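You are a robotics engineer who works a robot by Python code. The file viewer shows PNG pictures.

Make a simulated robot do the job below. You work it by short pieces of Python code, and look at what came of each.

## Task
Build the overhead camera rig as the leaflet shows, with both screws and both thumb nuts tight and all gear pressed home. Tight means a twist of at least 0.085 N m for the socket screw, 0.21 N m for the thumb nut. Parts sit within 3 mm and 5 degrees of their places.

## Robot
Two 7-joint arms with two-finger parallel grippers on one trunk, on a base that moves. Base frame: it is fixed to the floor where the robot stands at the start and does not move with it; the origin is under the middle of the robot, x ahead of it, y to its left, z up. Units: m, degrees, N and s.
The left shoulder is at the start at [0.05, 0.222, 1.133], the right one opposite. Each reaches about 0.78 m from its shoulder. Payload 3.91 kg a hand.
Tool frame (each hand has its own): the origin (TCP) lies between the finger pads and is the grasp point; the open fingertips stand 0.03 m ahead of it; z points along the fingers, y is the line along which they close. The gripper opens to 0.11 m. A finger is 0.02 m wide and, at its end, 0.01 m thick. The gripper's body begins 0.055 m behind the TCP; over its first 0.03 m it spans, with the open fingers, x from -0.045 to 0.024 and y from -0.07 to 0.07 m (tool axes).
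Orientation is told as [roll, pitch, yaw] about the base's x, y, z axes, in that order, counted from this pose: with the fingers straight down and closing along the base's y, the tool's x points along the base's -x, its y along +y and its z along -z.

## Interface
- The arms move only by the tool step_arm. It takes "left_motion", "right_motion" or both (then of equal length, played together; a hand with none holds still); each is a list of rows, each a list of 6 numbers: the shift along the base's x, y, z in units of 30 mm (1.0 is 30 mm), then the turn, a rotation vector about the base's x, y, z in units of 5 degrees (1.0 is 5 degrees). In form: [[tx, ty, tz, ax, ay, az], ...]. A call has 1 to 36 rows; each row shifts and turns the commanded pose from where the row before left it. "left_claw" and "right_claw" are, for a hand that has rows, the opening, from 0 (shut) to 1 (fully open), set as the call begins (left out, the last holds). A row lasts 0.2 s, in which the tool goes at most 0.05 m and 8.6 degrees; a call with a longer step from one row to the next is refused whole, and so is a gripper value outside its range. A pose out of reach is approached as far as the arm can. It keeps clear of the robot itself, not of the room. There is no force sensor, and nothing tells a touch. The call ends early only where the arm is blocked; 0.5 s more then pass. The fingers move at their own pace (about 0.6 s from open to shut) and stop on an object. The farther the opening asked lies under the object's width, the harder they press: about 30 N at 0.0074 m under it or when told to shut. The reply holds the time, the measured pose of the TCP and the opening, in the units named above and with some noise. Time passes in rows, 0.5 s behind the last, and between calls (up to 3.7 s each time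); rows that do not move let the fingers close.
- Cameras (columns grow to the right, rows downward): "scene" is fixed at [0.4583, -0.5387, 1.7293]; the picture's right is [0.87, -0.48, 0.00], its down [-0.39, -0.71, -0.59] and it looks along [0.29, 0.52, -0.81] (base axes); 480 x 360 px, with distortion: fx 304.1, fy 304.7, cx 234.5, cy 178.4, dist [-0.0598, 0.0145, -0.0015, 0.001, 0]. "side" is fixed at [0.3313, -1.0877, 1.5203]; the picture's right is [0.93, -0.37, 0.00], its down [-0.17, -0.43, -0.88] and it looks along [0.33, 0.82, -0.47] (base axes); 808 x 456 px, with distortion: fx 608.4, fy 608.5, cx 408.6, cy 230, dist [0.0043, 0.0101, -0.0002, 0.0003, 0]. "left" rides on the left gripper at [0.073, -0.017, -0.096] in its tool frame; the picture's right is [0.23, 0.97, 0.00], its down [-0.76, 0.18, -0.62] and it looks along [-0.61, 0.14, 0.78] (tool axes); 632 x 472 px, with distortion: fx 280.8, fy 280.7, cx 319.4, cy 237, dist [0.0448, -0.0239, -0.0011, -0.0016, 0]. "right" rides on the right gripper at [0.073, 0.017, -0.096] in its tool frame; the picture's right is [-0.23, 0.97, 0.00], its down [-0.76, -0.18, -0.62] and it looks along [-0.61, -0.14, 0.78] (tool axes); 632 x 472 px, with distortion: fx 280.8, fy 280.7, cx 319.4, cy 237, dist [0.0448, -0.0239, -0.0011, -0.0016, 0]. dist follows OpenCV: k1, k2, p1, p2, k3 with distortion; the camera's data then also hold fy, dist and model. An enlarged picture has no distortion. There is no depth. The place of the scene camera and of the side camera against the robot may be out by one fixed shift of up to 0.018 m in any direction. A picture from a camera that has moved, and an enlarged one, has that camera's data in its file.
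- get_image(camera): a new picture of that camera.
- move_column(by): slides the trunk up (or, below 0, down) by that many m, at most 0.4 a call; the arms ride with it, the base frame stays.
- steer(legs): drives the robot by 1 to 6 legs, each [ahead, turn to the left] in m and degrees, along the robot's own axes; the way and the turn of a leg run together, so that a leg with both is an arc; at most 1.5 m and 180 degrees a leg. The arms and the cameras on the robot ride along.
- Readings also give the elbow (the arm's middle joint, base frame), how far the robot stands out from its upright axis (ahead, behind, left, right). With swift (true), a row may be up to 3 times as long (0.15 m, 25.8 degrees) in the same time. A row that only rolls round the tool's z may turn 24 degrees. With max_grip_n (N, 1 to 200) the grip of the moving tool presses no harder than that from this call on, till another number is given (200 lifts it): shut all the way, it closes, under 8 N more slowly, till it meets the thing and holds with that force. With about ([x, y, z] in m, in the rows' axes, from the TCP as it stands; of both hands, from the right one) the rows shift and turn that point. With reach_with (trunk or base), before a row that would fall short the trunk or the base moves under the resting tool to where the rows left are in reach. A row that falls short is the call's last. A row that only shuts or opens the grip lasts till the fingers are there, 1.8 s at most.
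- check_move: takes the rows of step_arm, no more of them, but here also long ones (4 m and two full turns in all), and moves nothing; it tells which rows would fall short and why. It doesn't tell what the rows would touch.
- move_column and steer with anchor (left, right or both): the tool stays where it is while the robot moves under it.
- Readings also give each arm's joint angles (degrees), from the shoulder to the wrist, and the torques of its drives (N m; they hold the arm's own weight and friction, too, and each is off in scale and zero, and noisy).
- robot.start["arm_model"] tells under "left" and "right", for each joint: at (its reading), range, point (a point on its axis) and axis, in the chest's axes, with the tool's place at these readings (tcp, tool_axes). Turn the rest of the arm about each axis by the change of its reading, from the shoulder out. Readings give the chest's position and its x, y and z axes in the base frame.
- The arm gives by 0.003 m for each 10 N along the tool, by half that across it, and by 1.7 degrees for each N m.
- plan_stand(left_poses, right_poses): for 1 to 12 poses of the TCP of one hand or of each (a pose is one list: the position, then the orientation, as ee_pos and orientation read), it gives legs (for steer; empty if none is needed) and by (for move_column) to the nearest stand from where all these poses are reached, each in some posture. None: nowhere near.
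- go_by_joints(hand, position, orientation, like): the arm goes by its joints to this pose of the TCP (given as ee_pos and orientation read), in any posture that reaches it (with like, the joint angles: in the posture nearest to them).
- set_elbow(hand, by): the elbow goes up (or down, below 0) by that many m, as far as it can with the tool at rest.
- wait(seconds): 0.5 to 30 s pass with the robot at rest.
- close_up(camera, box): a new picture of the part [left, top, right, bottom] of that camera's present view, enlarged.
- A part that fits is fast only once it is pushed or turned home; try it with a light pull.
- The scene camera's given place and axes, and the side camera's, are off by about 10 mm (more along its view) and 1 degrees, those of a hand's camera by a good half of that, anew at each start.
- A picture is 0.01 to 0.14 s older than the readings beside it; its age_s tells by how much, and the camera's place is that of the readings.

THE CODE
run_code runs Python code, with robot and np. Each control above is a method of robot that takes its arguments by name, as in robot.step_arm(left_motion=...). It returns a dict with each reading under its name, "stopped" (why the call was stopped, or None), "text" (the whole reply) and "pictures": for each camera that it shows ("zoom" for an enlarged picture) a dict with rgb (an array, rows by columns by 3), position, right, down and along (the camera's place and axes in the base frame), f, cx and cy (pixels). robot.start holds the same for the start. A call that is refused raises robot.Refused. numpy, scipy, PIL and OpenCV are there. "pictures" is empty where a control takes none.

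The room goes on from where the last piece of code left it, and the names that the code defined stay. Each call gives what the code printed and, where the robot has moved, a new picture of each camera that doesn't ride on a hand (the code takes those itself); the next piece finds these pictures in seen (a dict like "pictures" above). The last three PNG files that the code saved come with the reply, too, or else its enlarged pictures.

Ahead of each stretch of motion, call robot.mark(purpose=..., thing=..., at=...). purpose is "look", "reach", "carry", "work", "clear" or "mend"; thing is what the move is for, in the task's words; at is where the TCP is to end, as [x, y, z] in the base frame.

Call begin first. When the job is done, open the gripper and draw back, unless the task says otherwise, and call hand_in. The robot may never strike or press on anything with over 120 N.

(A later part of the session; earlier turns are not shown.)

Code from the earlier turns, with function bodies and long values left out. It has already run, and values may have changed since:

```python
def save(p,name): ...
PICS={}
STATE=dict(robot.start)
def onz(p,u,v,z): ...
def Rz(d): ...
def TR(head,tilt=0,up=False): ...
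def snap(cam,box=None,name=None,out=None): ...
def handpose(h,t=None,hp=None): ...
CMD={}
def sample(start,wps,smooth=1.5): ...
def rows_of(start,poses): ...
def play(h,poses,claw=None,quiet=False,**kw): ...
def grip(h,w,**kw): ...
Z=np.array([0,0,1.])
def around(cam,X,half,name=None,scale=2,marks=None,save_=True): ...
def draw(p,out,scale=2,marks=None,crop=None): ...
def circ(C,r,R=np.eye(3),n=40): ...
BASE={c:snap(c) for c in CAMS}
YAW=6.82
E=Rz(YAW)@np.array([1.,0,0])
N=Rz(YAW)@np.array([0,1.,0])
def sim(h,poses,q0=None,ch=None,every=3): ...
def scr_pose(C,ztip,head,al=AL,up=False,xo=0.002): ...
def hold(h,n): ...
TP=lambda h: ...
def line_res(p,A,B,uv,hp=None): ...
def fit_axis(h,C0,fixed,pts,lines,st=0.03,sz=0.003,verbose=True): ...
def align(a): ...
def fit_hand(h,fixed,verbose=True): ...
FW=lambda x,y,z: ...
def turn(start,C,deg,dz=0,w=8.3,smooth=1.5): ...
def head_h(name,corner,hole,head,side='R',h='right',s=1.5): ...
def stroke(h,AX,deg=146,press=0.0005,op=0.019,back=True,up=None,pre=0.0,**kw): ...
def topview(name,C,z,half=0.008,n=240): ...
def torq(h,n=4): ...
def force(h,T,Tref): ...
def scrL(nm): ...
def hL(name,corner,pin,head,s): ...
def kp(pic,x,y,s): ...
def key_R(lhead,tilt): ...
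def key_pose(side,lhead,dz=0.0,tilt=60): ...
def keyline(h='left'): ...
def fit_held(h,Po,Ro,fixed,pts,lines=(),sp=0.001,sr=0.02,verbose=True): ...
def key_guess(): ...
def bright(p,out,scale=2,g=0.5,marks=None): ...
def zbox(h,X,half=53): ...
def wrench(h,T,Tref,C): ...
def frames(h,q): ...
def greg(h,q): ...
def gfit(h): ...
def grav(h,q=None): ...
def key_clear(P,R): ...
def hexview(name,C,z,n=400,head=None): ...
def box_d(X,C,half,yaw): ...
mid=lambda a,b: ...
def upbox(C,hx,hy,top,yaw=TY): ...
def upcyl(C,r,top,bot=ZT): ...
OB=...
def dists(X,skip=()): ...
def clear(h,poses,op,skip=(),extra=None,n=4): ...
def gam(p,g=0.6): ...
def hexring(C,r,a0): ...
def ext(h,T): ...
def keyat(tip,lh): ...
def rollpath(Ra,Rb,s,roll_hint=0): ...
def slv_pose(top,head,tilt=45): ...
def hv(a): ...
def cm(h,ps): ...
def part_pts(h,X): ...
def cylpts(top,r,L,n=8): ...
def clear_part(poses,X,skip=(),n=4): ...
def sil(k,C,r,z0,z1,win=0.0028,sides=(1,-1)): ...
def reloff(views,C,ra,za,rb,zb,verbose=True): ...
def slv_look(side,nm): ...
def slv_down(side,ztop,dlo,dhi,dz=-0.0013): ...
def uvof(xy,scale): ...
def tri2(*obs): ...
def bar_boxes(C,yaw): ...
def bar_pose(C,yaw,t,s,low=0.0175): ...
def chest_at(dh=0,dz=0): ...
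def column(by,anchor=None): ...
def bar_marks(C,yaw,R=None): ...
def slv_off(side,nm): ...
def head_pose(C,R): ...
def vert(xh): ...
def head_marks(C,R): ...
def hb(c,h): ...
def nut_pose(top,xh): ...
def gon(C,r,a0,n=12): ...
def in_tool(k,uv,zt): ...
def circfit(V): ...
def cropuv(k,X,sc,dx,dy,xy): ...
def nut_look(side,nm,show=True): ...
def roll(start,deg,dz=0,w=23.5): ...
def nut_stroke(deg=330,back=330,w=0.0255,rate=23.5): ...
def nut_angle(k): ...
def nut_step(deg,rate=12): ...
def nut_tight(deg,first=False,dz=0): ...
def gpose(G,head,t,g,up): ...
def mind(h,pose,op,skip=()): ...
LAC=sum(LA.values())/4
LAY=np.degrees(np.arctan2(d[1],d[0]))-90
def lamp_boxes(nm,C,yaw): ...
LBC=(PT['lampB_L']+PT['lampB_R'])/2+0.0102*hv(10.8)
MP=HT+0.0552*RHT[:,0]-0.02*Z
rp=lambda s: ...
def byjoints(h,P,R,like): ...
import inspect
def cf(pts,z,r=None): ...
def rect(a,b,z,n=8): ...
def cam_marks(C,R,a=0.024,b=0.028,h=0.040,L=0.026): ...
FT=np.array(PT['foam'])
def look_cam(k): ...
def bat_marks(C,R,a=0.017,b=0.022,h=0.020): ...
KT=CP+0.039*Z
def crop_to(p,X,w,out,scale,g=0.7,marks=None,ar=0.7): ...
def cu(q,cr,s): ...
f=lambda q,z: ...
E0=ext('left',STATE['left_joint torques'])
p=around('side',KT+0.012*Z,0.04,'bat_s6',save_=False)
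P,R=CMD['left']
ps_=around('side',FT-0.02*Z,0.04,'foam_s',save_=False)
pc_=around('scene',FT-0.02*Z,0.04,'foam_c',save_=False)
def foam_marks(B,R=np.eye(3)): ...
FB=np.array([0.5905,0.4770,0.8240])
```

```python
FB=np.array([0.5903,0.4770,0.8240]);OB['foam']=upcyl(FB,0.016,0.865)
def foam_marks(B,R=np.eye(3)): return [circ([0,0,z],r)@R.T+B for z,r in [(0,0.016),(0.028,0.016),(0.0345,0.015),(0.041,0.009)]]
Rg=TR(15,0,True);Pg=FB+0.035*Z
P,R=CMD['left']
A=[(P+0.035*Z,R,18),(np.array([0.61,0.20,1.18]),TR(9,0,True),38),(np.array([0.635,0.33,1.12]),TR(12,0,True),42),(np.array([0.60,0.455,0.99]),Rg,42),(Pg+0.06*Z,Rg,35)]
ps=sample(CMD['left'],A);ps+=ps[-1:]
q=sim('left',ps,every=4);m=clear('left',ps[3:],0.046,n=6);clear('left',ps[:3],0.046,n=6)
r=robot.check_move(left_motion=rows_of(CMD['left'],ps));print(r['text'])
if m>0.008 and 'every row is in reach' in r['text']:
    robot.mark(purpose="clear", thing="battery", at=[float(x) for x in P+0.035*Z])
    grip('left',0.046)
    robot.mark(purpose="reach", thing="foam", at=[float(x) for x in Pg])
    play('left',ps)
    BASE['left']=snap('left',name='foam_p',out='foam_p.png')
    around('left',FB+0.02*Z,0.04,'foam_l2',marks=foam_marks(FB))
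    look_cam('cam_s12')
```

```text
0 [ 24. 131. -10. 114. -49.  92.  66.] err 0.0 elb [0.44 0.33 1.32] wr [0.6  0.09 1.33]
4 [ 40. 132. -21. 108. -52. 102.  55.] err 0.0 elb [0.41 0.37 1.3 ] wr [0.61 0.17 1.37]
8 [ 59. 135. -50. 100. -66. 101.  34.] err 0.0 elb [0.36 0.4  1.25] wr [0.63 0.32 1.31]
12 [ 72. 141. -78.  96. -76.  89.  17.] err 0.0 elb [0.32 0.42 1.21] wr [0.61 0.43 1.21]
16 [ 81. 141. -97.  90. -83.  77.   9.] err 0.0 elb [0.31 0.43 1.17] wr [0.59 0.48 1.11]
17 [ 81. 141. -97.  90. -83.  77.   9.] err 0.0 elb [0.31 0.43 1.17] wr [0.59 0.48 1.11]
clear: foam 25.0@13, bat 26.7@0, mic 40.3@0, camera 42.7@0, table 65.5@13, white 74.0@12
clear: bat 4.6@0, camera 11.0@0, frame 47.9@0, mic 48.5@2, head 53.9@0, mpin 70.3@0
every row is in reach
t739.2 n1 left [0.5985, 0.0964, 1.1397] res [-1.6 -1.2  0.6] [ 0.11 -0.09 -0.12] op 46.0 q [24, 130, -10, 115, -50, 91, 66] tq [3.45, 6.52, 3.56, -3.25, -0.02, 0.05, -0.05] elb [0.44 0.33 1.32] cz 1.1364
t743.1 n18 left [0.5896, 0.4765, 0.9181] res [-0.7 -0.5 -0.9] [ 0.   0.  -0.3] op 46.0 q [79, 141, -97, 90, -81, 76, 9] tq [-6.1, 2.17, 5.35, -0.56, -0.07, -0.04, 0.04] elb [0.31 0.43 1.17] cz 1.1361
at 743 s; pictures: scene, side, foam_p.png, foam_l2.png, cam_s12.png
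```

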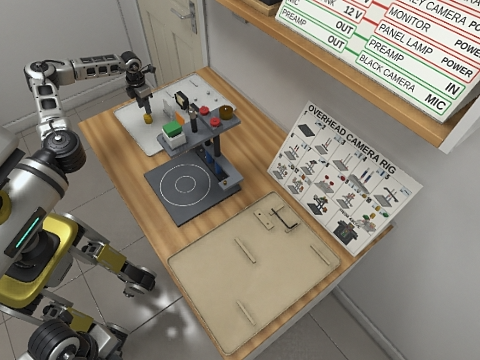

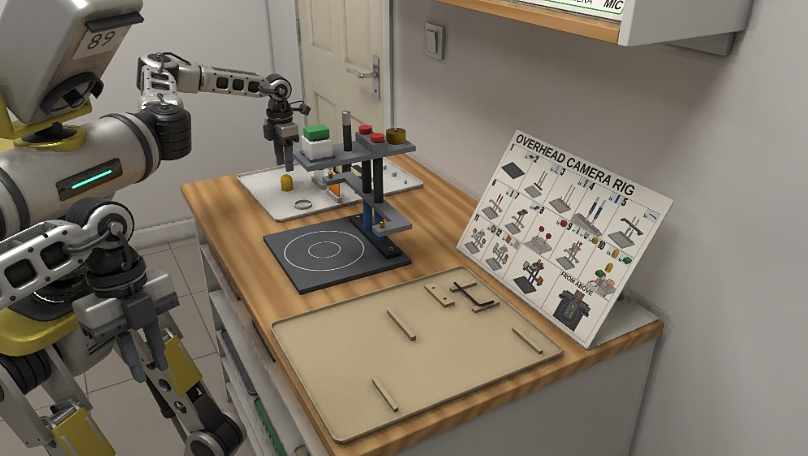

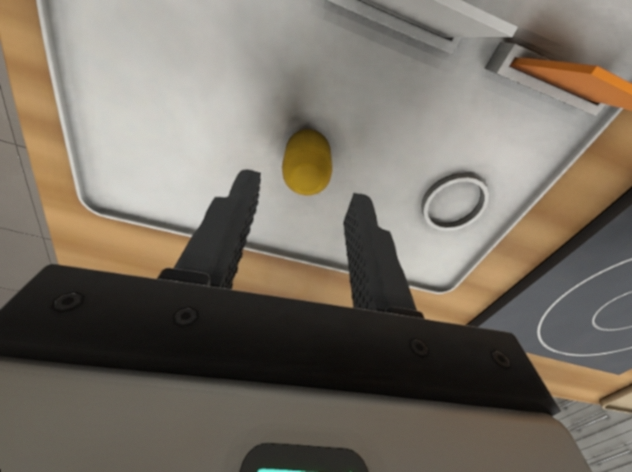

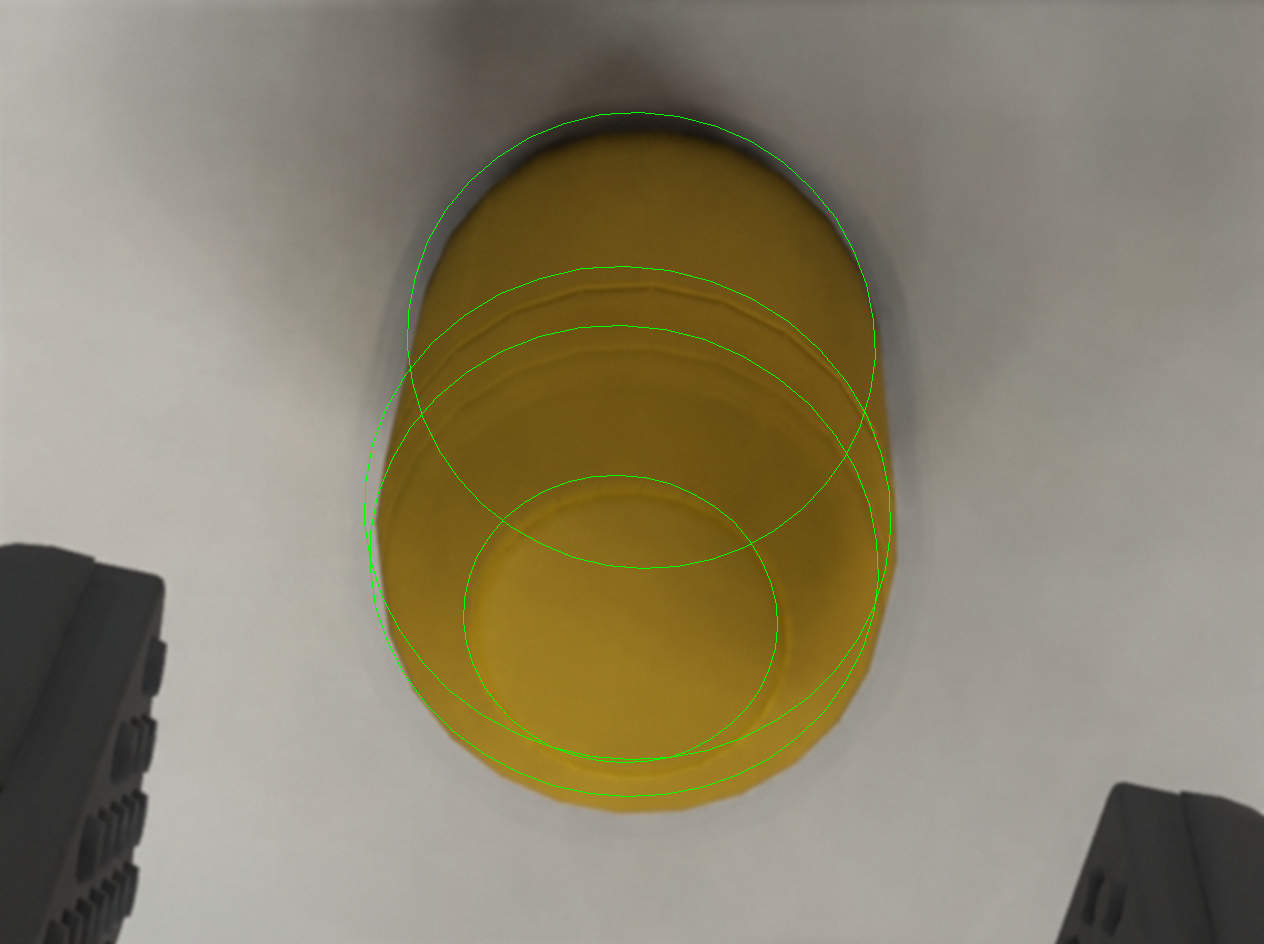

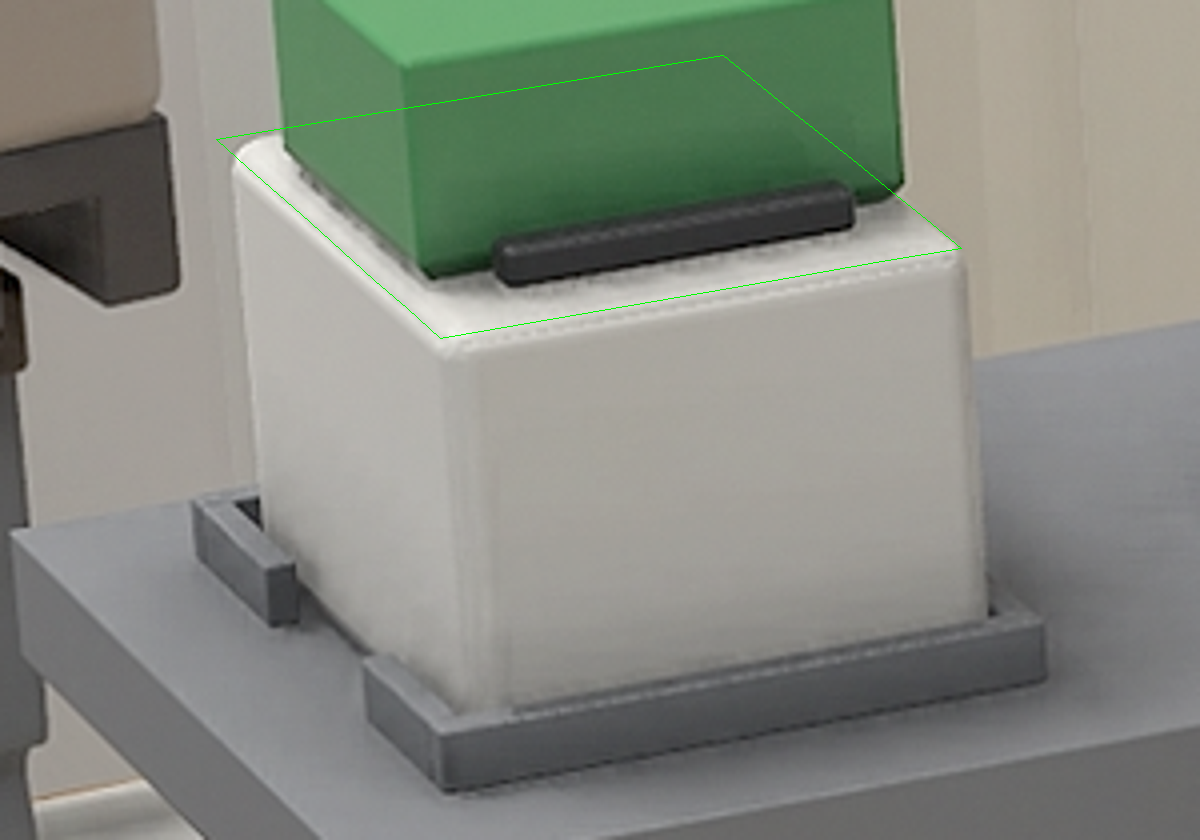

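```python
around('left',[0.683,0.473,0.86],0.06,'wf_l0',save_=False)
Pg2=Pg+np.array([-0.0004,-0.0005,0.0005])
play('left',sample(CMD['left'],[(Pg2+0.015*Z,Rg,22),(Pg2,Rg,9)]))
grip('left',0.0,max_grip_n=22)
BASE['left']=snap('left')
FB2=FB+np.array([-0.001,-0.0009,0])
p=around('left',FB+0.02*Z,0.04,'foam_l3',save_=False);bright(p,'foam_l3.png',2,0.6,foam_marks(FB2))
```

```text
t744.4 n6 left [0.5908, 0.4783, 0.8594] res [ 0.9  1.8 -0.1] [ 0.   0.  -0.2] op 46.0 q [85, 138, -108, 88, -85, 69, 9] tq [-5.04, 0.37, 4.71, -0.28, -0.1, -0.1, 0.05] elb [0.33 0.43 1.15] cz 1.1395
t745.6 n1 left [0.591, 0.478, 0.8593] res [ 1.1  1.5 -0.2] [-0.07 -0.12 -0.  ] op 30.7 q [85, 138, -108, 88, -85, 69, 10] tq [-5.54, 0.8, 4.94, -0.5, 0.0, -0.02, -0.02] elb [0.33 0.43 1.15] cz 1.1395
at 746 s; pictures: scene, side, foam_l3.png
```

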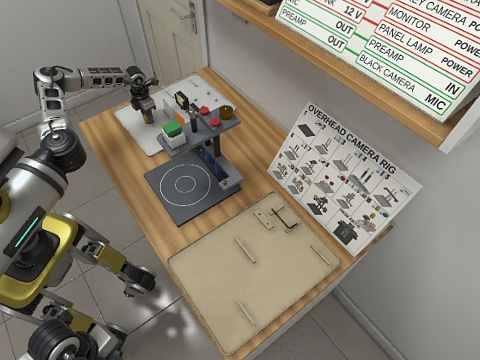

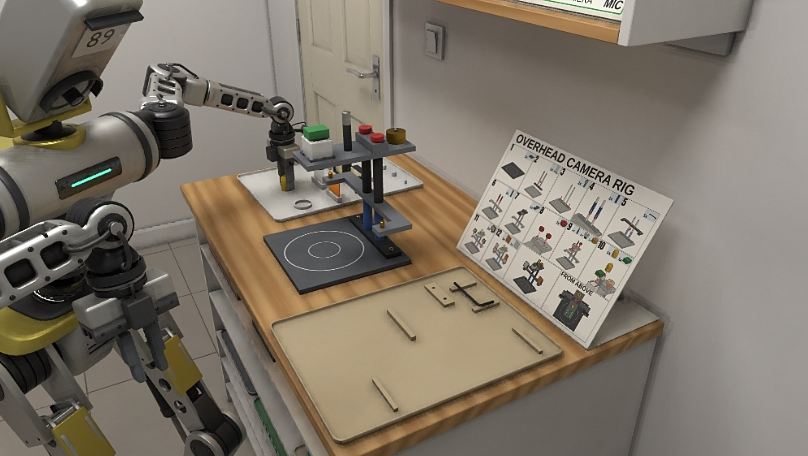

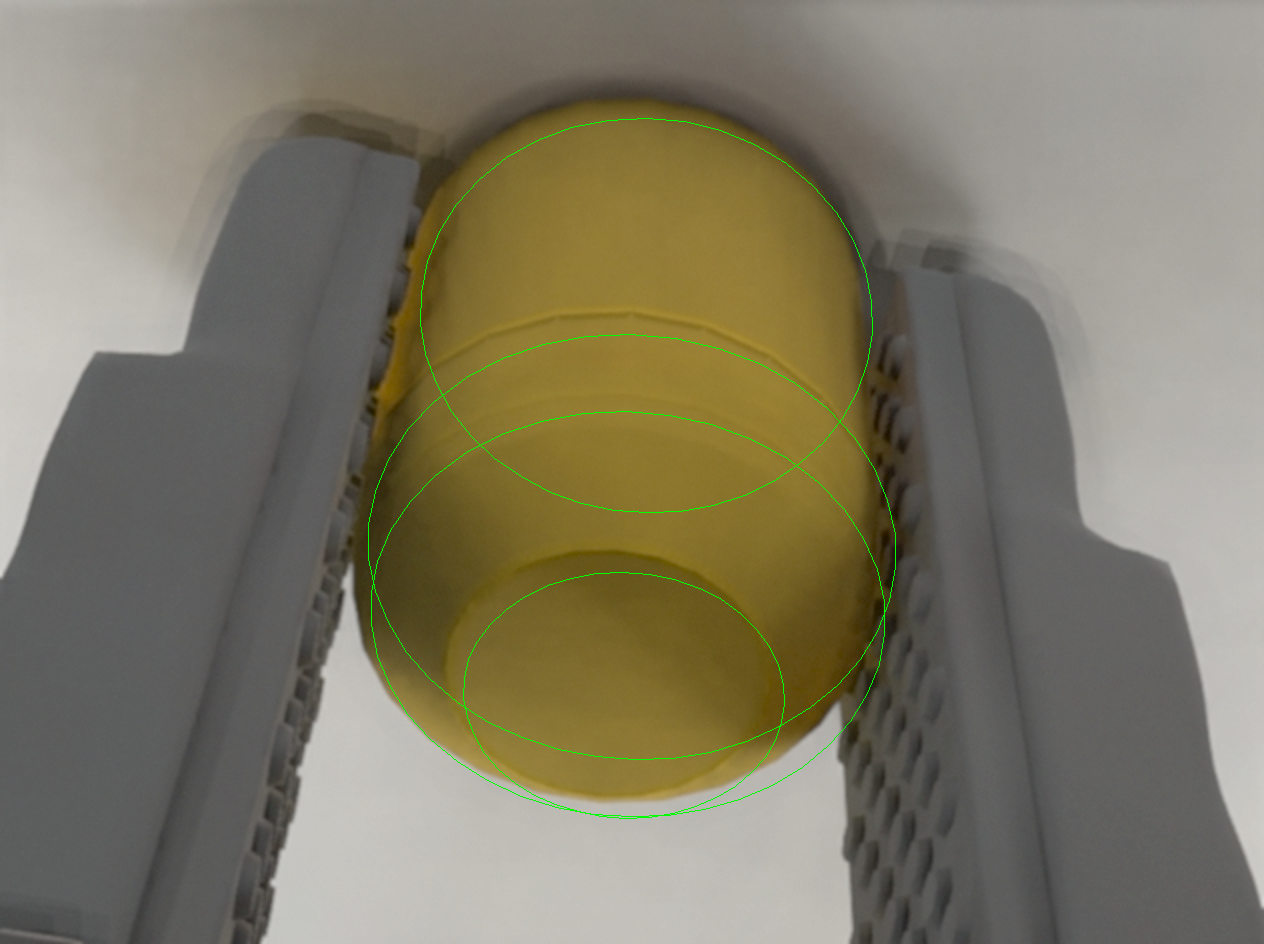

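```python
Pt,Rt=handpose('left');X=onz(PICS['foam_l3'],*uvof((608,673),2),0.865)
FB_t=(np.array([X[0],X[1],0.824])-Pt)@Rt;print(FB_t*1000)
OB.pop('foam',None)
MTOP=MP+0.0846*Z
Rh=TR(YAW,0,True);Ph=MTOP+0.005*Z-Rh@FB_t
P,R=CMD['left']
Bm=[(P+0.025*Z,R,14),(P+np.array([0.012,-0.012,0.12]),R,38),(np.array([0.645,0.33,1.14]),TR(12,0,True),42),(Ph+np.array([-0.004,0.07,0.025]),Rh,42),(Ph+0.014*Z,Rh,28),(Ph,Rh,7)]
ps=sample(CMD['left'],Bm);ps+=ps[-1:]
sim('left',ps,every=5)
ex=np.vstack([x for x in foam_marks(FB_t,Rt.T)])
m=clear('left',ps[2:-4],0.032,extra=ex)
r=robot.check_move(left_motion=rows_of(CMD['left'],ps));print(r['text'])
if m>0.008 and 'every row is in reach' in r['text']:
    robot.mark(purpose="carry", thing="foam", at=[float(x) for x in Ph-0.033*Z])
    play('left',ps)
    BASE['left']=snap('left')
    Pt,Rt=handpose('left');Fw=Pt+Rt@FB_t;print((Fw-MTOP)@Rz(YAW)*1000)
    mk=foam_marks(Fw)+[circ(MP,0.009),circ(MTOP-0.0015*Z,0.009),circ(MTOP-0.028*Z,0.009)]
    p=around('left',MTOP-0.01*Z,0.05,'foam_hl',save_=False);bright(p,'foam_hl.png',2,0.6,mk)
    p=around('side',MTOP,0.04,'foam_hs',save_=False);crs=crop_to(p,MTOP,110,'foam_hs.png',4,marks=mk,ar=1.1)
    p=around('scene',MTOP,0.04,'foam_hc',save_=False);crc=crop_to(p,MTOP,80,'foam_hc.png',5,marks=mk,ar=1.1)
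```

```text
[-0.4219  0.0379 35.2994]
0 [  84.  139. -107.   88.  -85.   69.   10.] err 0.0 elb [0.32 0.43 1.15] wr [0.59 0.48 1.05]
5 [ 72. 141. -82.  93. -77.  86.  15.] err 0.0 elb [0.32 0.43 1.21] wr [0.61 0.44 1.19]
10 [ 54. 132. -44.  95. -65. 104.  34.] err 0.0 elb [0.38 0.4  1.26] wr [0.65 0.31 1.34]
15 [ 19. 126.  -4.  92. -55. 105.  53.] err 0.0 elb [0.47 0.33 1.31] wr [0.67 0.14 1.39]
20 [ 13. 126.  -0.  94. -54. 100.  57.] err 0.0 elb [0.48 0.31 1.31] wr [0.67 0.11 1.38]
clear: mic 19.4@14, table 41.5@0, bat 55.4@14, white 68.1@1
every row is in reach
t749.9 n21 left [0.6684, 0.1082, 1.1849] res [-0.3  0.4 -0.4] [-0.08 -0.21  0.08] op 30.7 q [13, 130, -4, 94, -50, 97, 54] tq [4.03, 7.99, 3.99, -3.03, -0.04, -0.02, -0.02] elb [0.47 0.31 1.33] cz 1.1392
[-0.1127  0.4068  4.605 ]
foam_hs.png (292, 108, 512, 350)
foam_hc.png (159, 91, 319, 267)
at 750 s; pictures: scene, side, foam_hl.png, foam_hs.png, foam_hc.png
```

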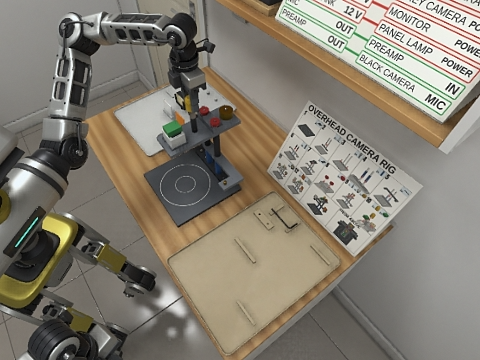

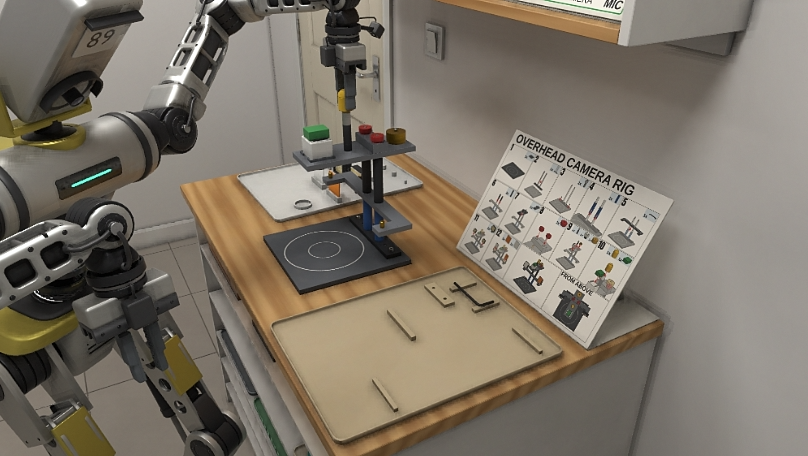

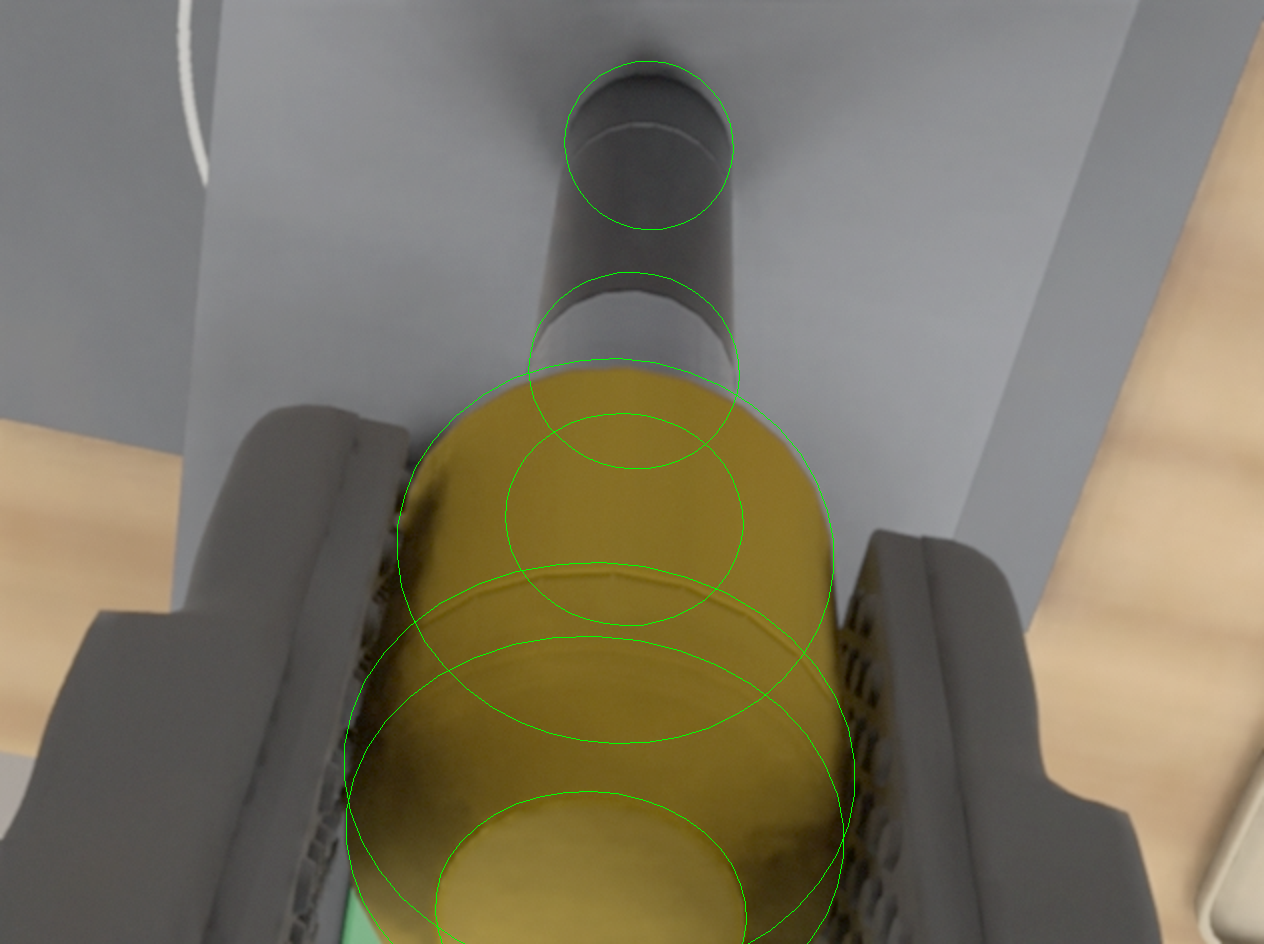

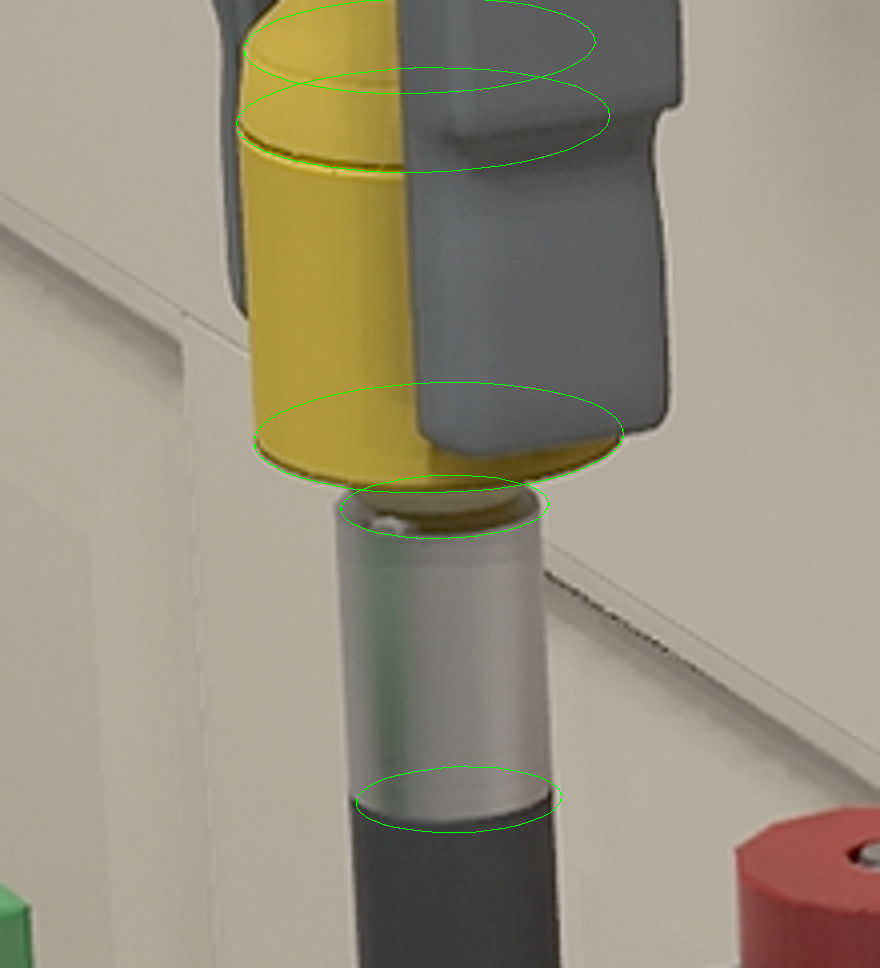

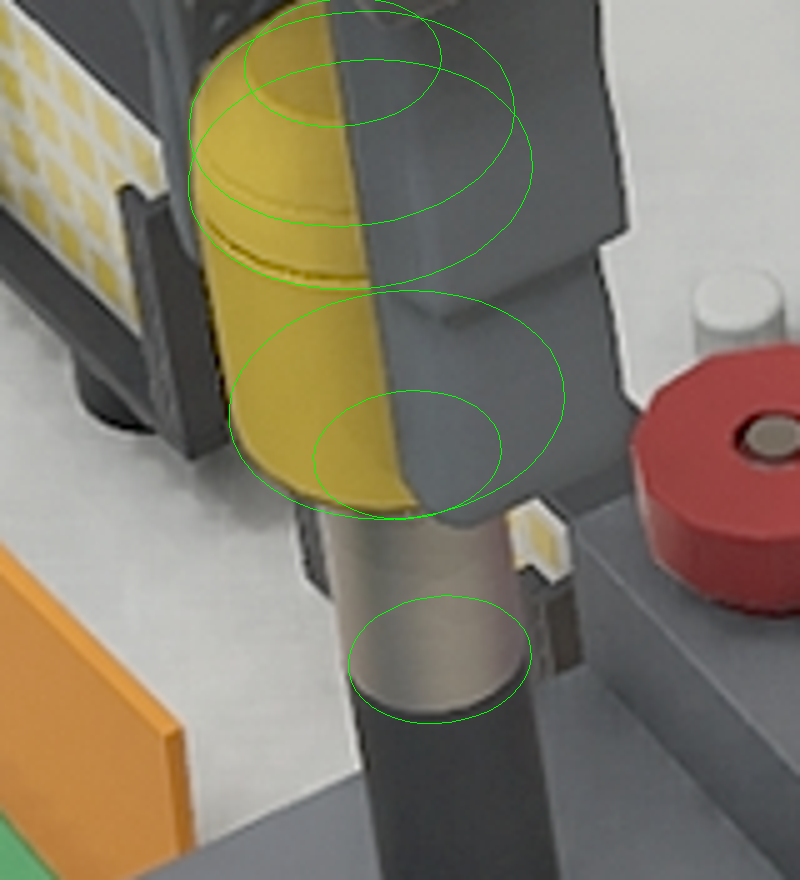

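```python
E0=ext('left',STATE['left_joint torques'])
P,R=CMD['left'];P1=P-0.0004*E-0.0003*N-0.0015*Z
ps=sample(CMD['left'],[(P1,R,2),(P1-0.007*Z,R,2.5),(P1-0.0245*Z,R,5)])
play('left',ps)
force('left',ext('left',STATE['left_joint torques']),E0)
Pt,Rt=handpose('left');print((Pt+Rt@FB_t-MTOP)@Rz(YAW)*1000)
def look_foam(k):
    p=around('side',MTOP,0.04,k,save_=False);crop_to(p,MTOP-0.015*Z,110,k+'.png',4,marks=[circ(MTOP-0.028*Z,0.016)],ar=1.1)
look_foam('foam_s2')
```

```text
t752.1 n9 left [0.6689, 0.1063, 1.1593] res [ 0.6 -1.1  0. ] [-0.09 -0.11 -0.02] op 30.7 q [14, 128, -7, 98, -52, 93, 56] tq [4.77, 8.01, 4.08, -2.81, -0.07, -0.14, 0.03] elb [0.47 0.31 1.32] cz 1.1392
force of the hand [ 0.2 -0.3  0.1]
[  0.0963  -1.5386 -20.9944]
foam_s2.png (294, 150, 514, 392)
at 752 s; pictures: scene, side, foam_s2.png
```

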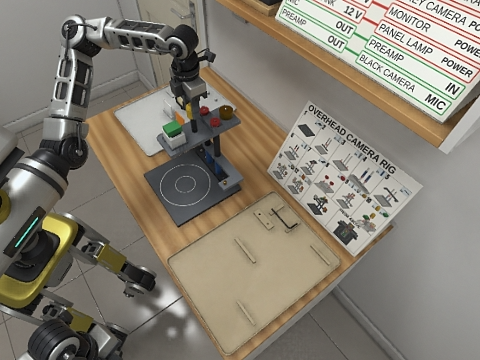

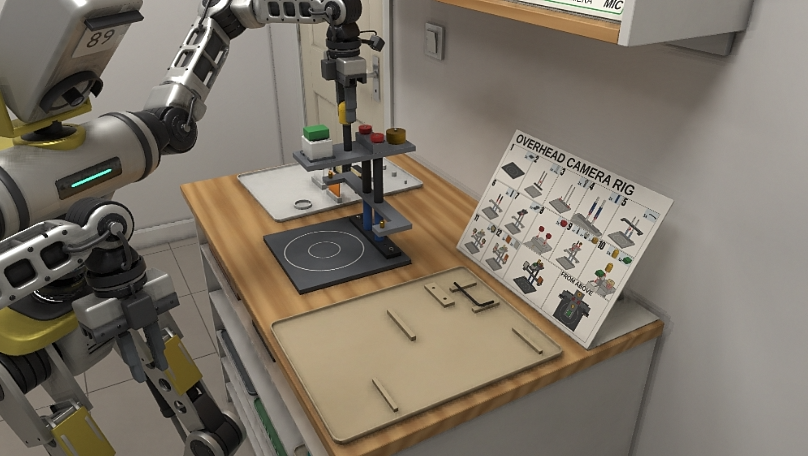

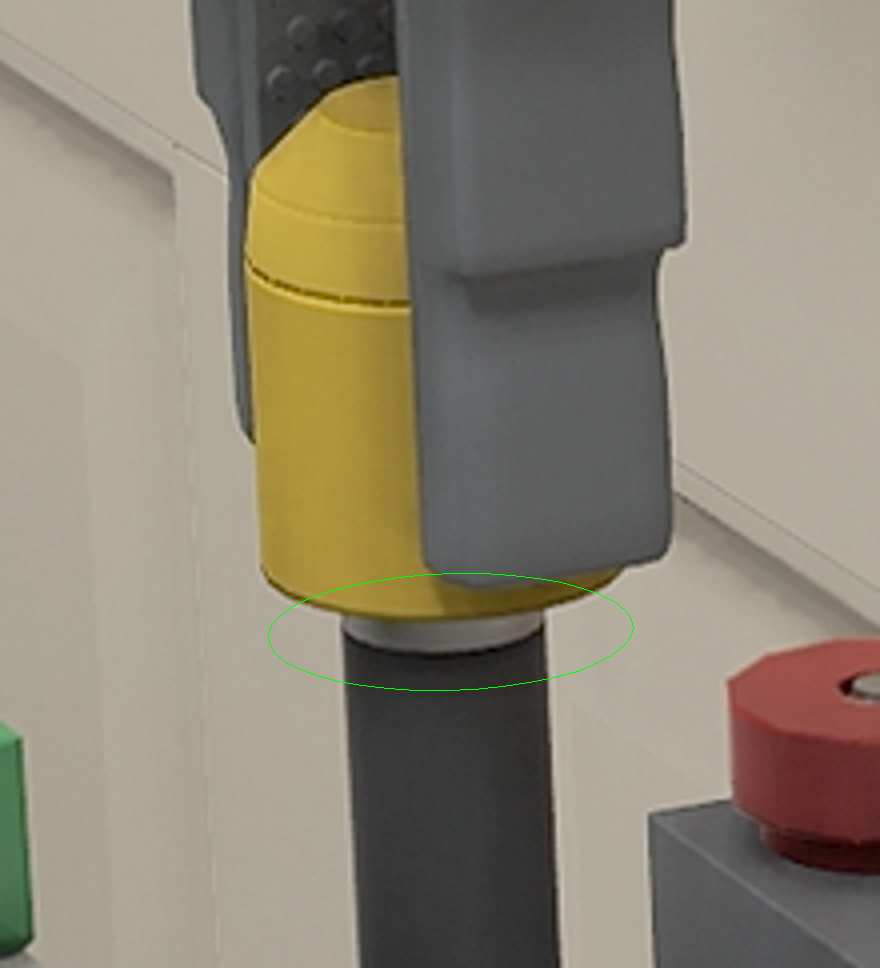

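```python
P,R=CMD['left']
robot.mark(purpose="work", thing="foam", at=[float(x) for x in P-0.007*Z])
play('left',[(P-d*Z,R) for d in (0.003,0.006,0.008,0.010,0.012)])
force('left',ext('left',STATE['left_joint torques']),E0)
look_foam('foam_s3')
```

```text
t753.3 n5 left [0.6666, 0.1073, 1.1535] res [-1.7 -0.1  6.2] [-0.15 -0.42 -0.02] op 30.7 q [15, 128, -8, 99, -53, 92, 56] tq [1.57, 5.23, 1.43, -0.49, 0.19, -0.15, 0.03] elb [0.47 0.32 1.32] cz 1.1398
force of the hand [ -0.6  -1.1 -11.6]
foam_s3.png (294, 150, 514, 392)
at 753 s; pictures: scene, side, foam_s3.png
```

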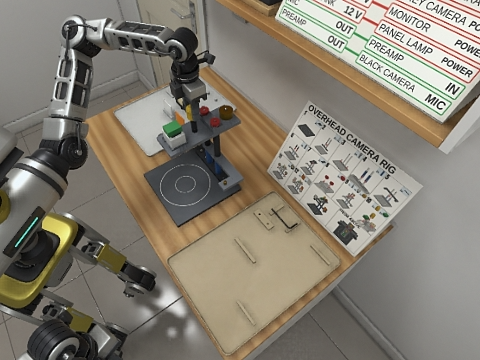

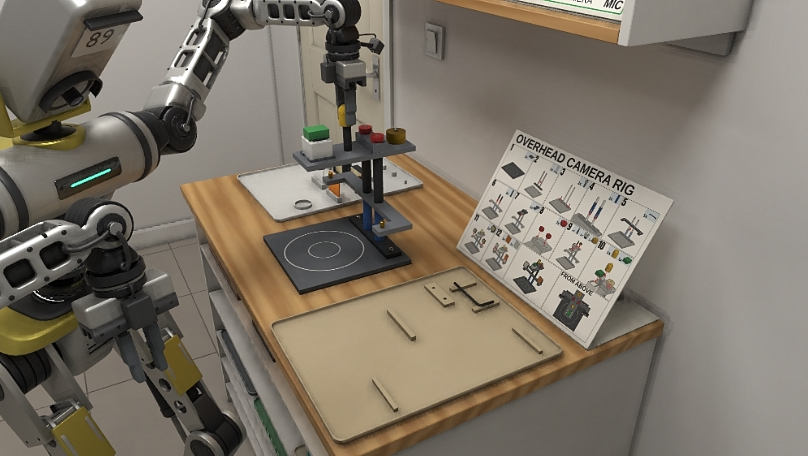

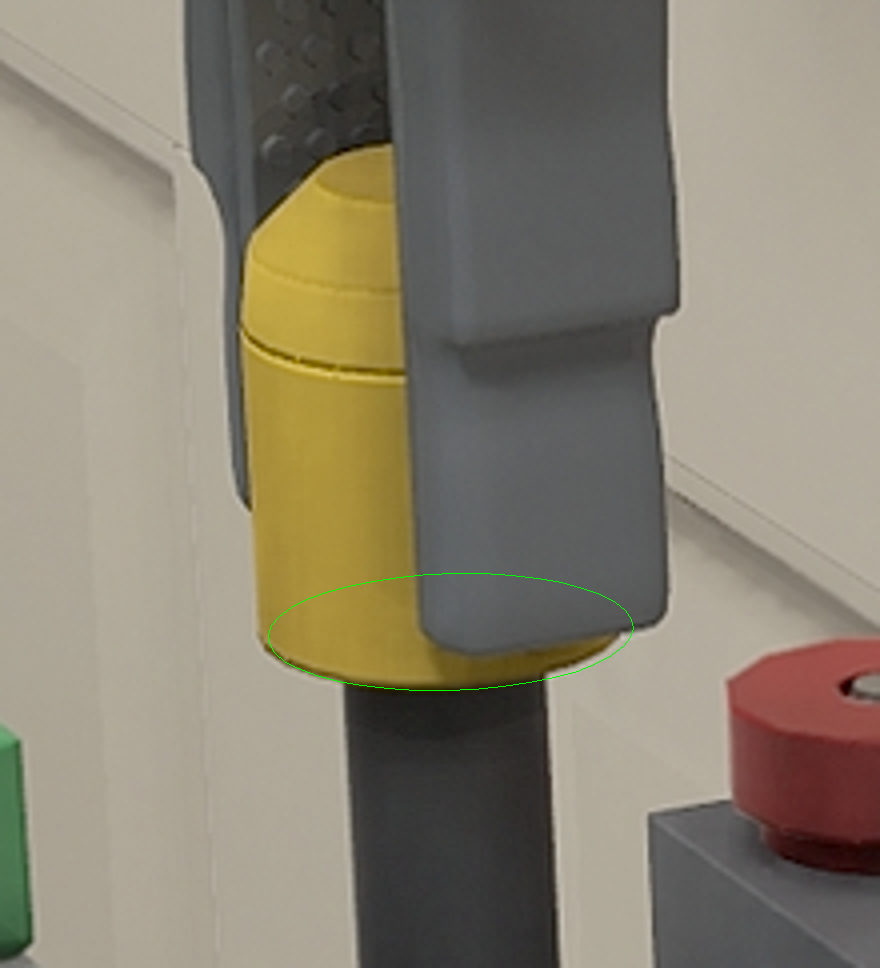

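```python
P,R=CMD['left']
play('left',[(P+d*Z,R) for d in (0.004,0.0065,0.008)])
force('left',ext('left',STATE['left_joint torques']),E0)
look_foam('foam_s4')
```

```text
t754.1 n3 left [0.6692, 0.1072, 1.153] res [ 0.9 -0.2 -2.3] [0.   0.   0.08] op 30.7 q [14, 128, -8, 99, -53, 93, 56] tq [4.61, 9.02, 5.03, -3.66, -0.11, -0.27, -0.07] elb [0.47 0.31 1.32] cz 1.1377
force of the hand [ 1.  -0.6  3. ]
foam_s4.png (294, 150, 514, 392)
at 754 s; pictures: scene, side, foam_s4.png
```

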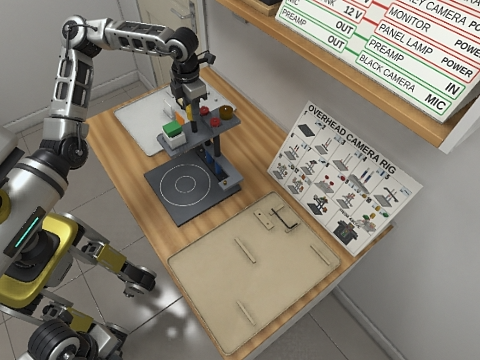

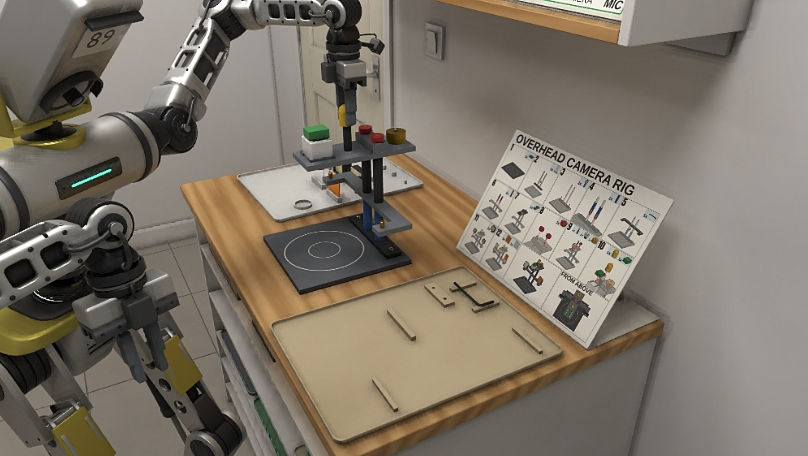

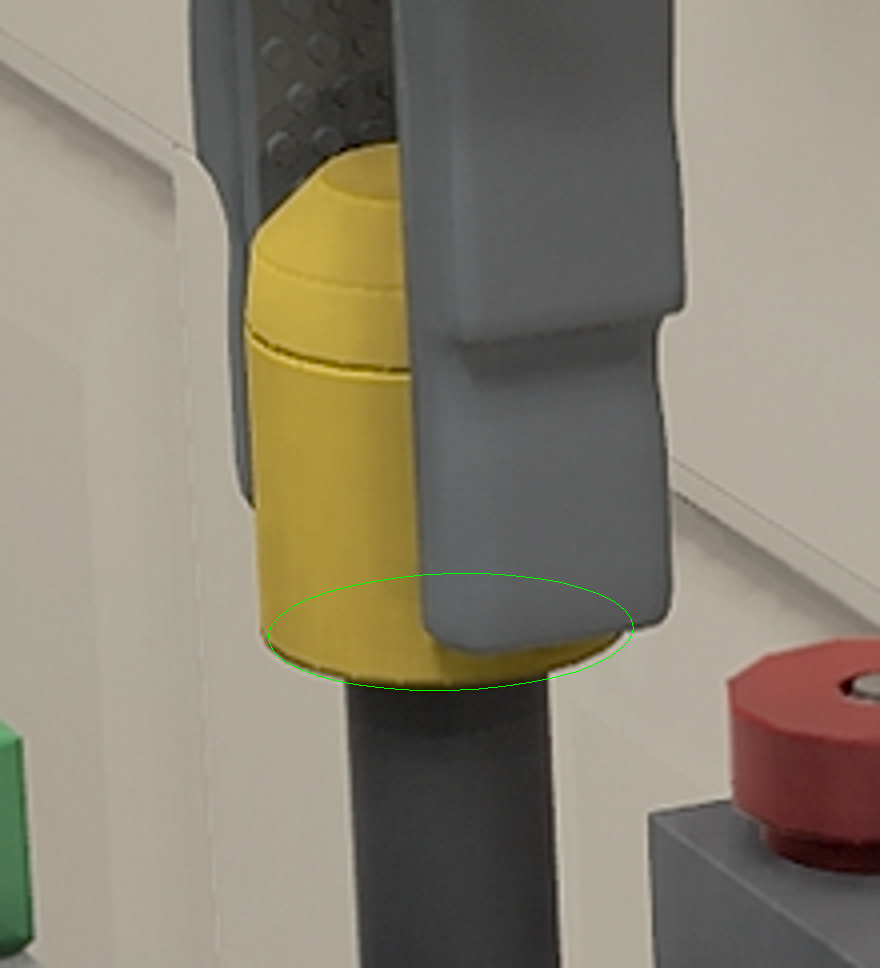

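```python
OB['foam']=upcyl(MP,0.016,MTOP[2]+0.013,MTOP[2]-0.028)
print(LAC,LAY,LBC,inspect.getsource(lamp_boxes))
print([(k,PICS[k]['cam'],round(PICS[k]['t'])) for k in PICS if PICS[k]['t']>600 and PICS[k]['t']<690])
p=around('scene',(LAC+LBC)/2-0.03*Z,0.06,'lamp_c',save_=False);bright(p,'lamp_c.png',3,0.55)
p=around('side',(LAC+LBC)/2-0.03*Z,0.06,'lamp_s',save_=False);bright(p,'lamp_s.png',2,0.55)
p=snap('left');save(p,'l.png')
```

```text
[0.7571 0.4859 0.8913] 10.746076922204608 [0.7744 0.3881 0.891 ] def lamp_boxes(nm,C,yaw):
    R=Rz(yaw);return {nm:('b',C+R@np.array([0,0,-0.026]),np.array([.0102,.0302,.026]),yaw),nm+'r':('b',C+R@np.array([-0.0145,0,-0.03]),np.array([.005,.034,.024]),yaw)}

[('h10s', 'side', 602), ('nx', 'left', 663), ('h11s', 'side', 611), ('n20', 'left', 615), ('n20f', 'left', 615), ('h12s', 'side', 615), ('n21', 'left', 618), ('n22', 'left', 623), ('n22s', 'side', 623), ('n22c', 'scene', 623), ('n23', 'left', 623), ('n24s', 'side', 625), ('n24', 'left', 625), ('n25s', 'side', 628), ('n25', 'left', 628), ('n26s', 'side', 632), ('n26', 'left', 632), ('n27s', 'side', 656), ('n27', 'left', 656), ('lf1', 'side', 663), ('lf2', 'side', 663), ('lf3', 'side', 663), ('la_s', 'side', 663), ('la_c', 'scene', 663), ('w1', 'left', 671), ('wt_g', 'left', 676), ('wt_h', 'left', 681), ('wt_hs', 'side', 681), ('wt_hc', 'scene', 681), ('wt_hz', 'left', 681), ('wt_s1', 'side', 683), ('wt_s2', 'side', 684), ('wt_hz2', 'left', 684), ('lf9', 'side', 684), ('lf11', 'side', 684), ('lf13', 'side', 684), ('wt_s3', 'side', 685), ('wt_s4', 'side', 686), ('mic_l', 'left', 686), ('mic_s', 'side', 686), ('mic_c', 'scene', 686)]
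at 754 s; pictures: lamp_c.png, lamp_s.png, l.png
```

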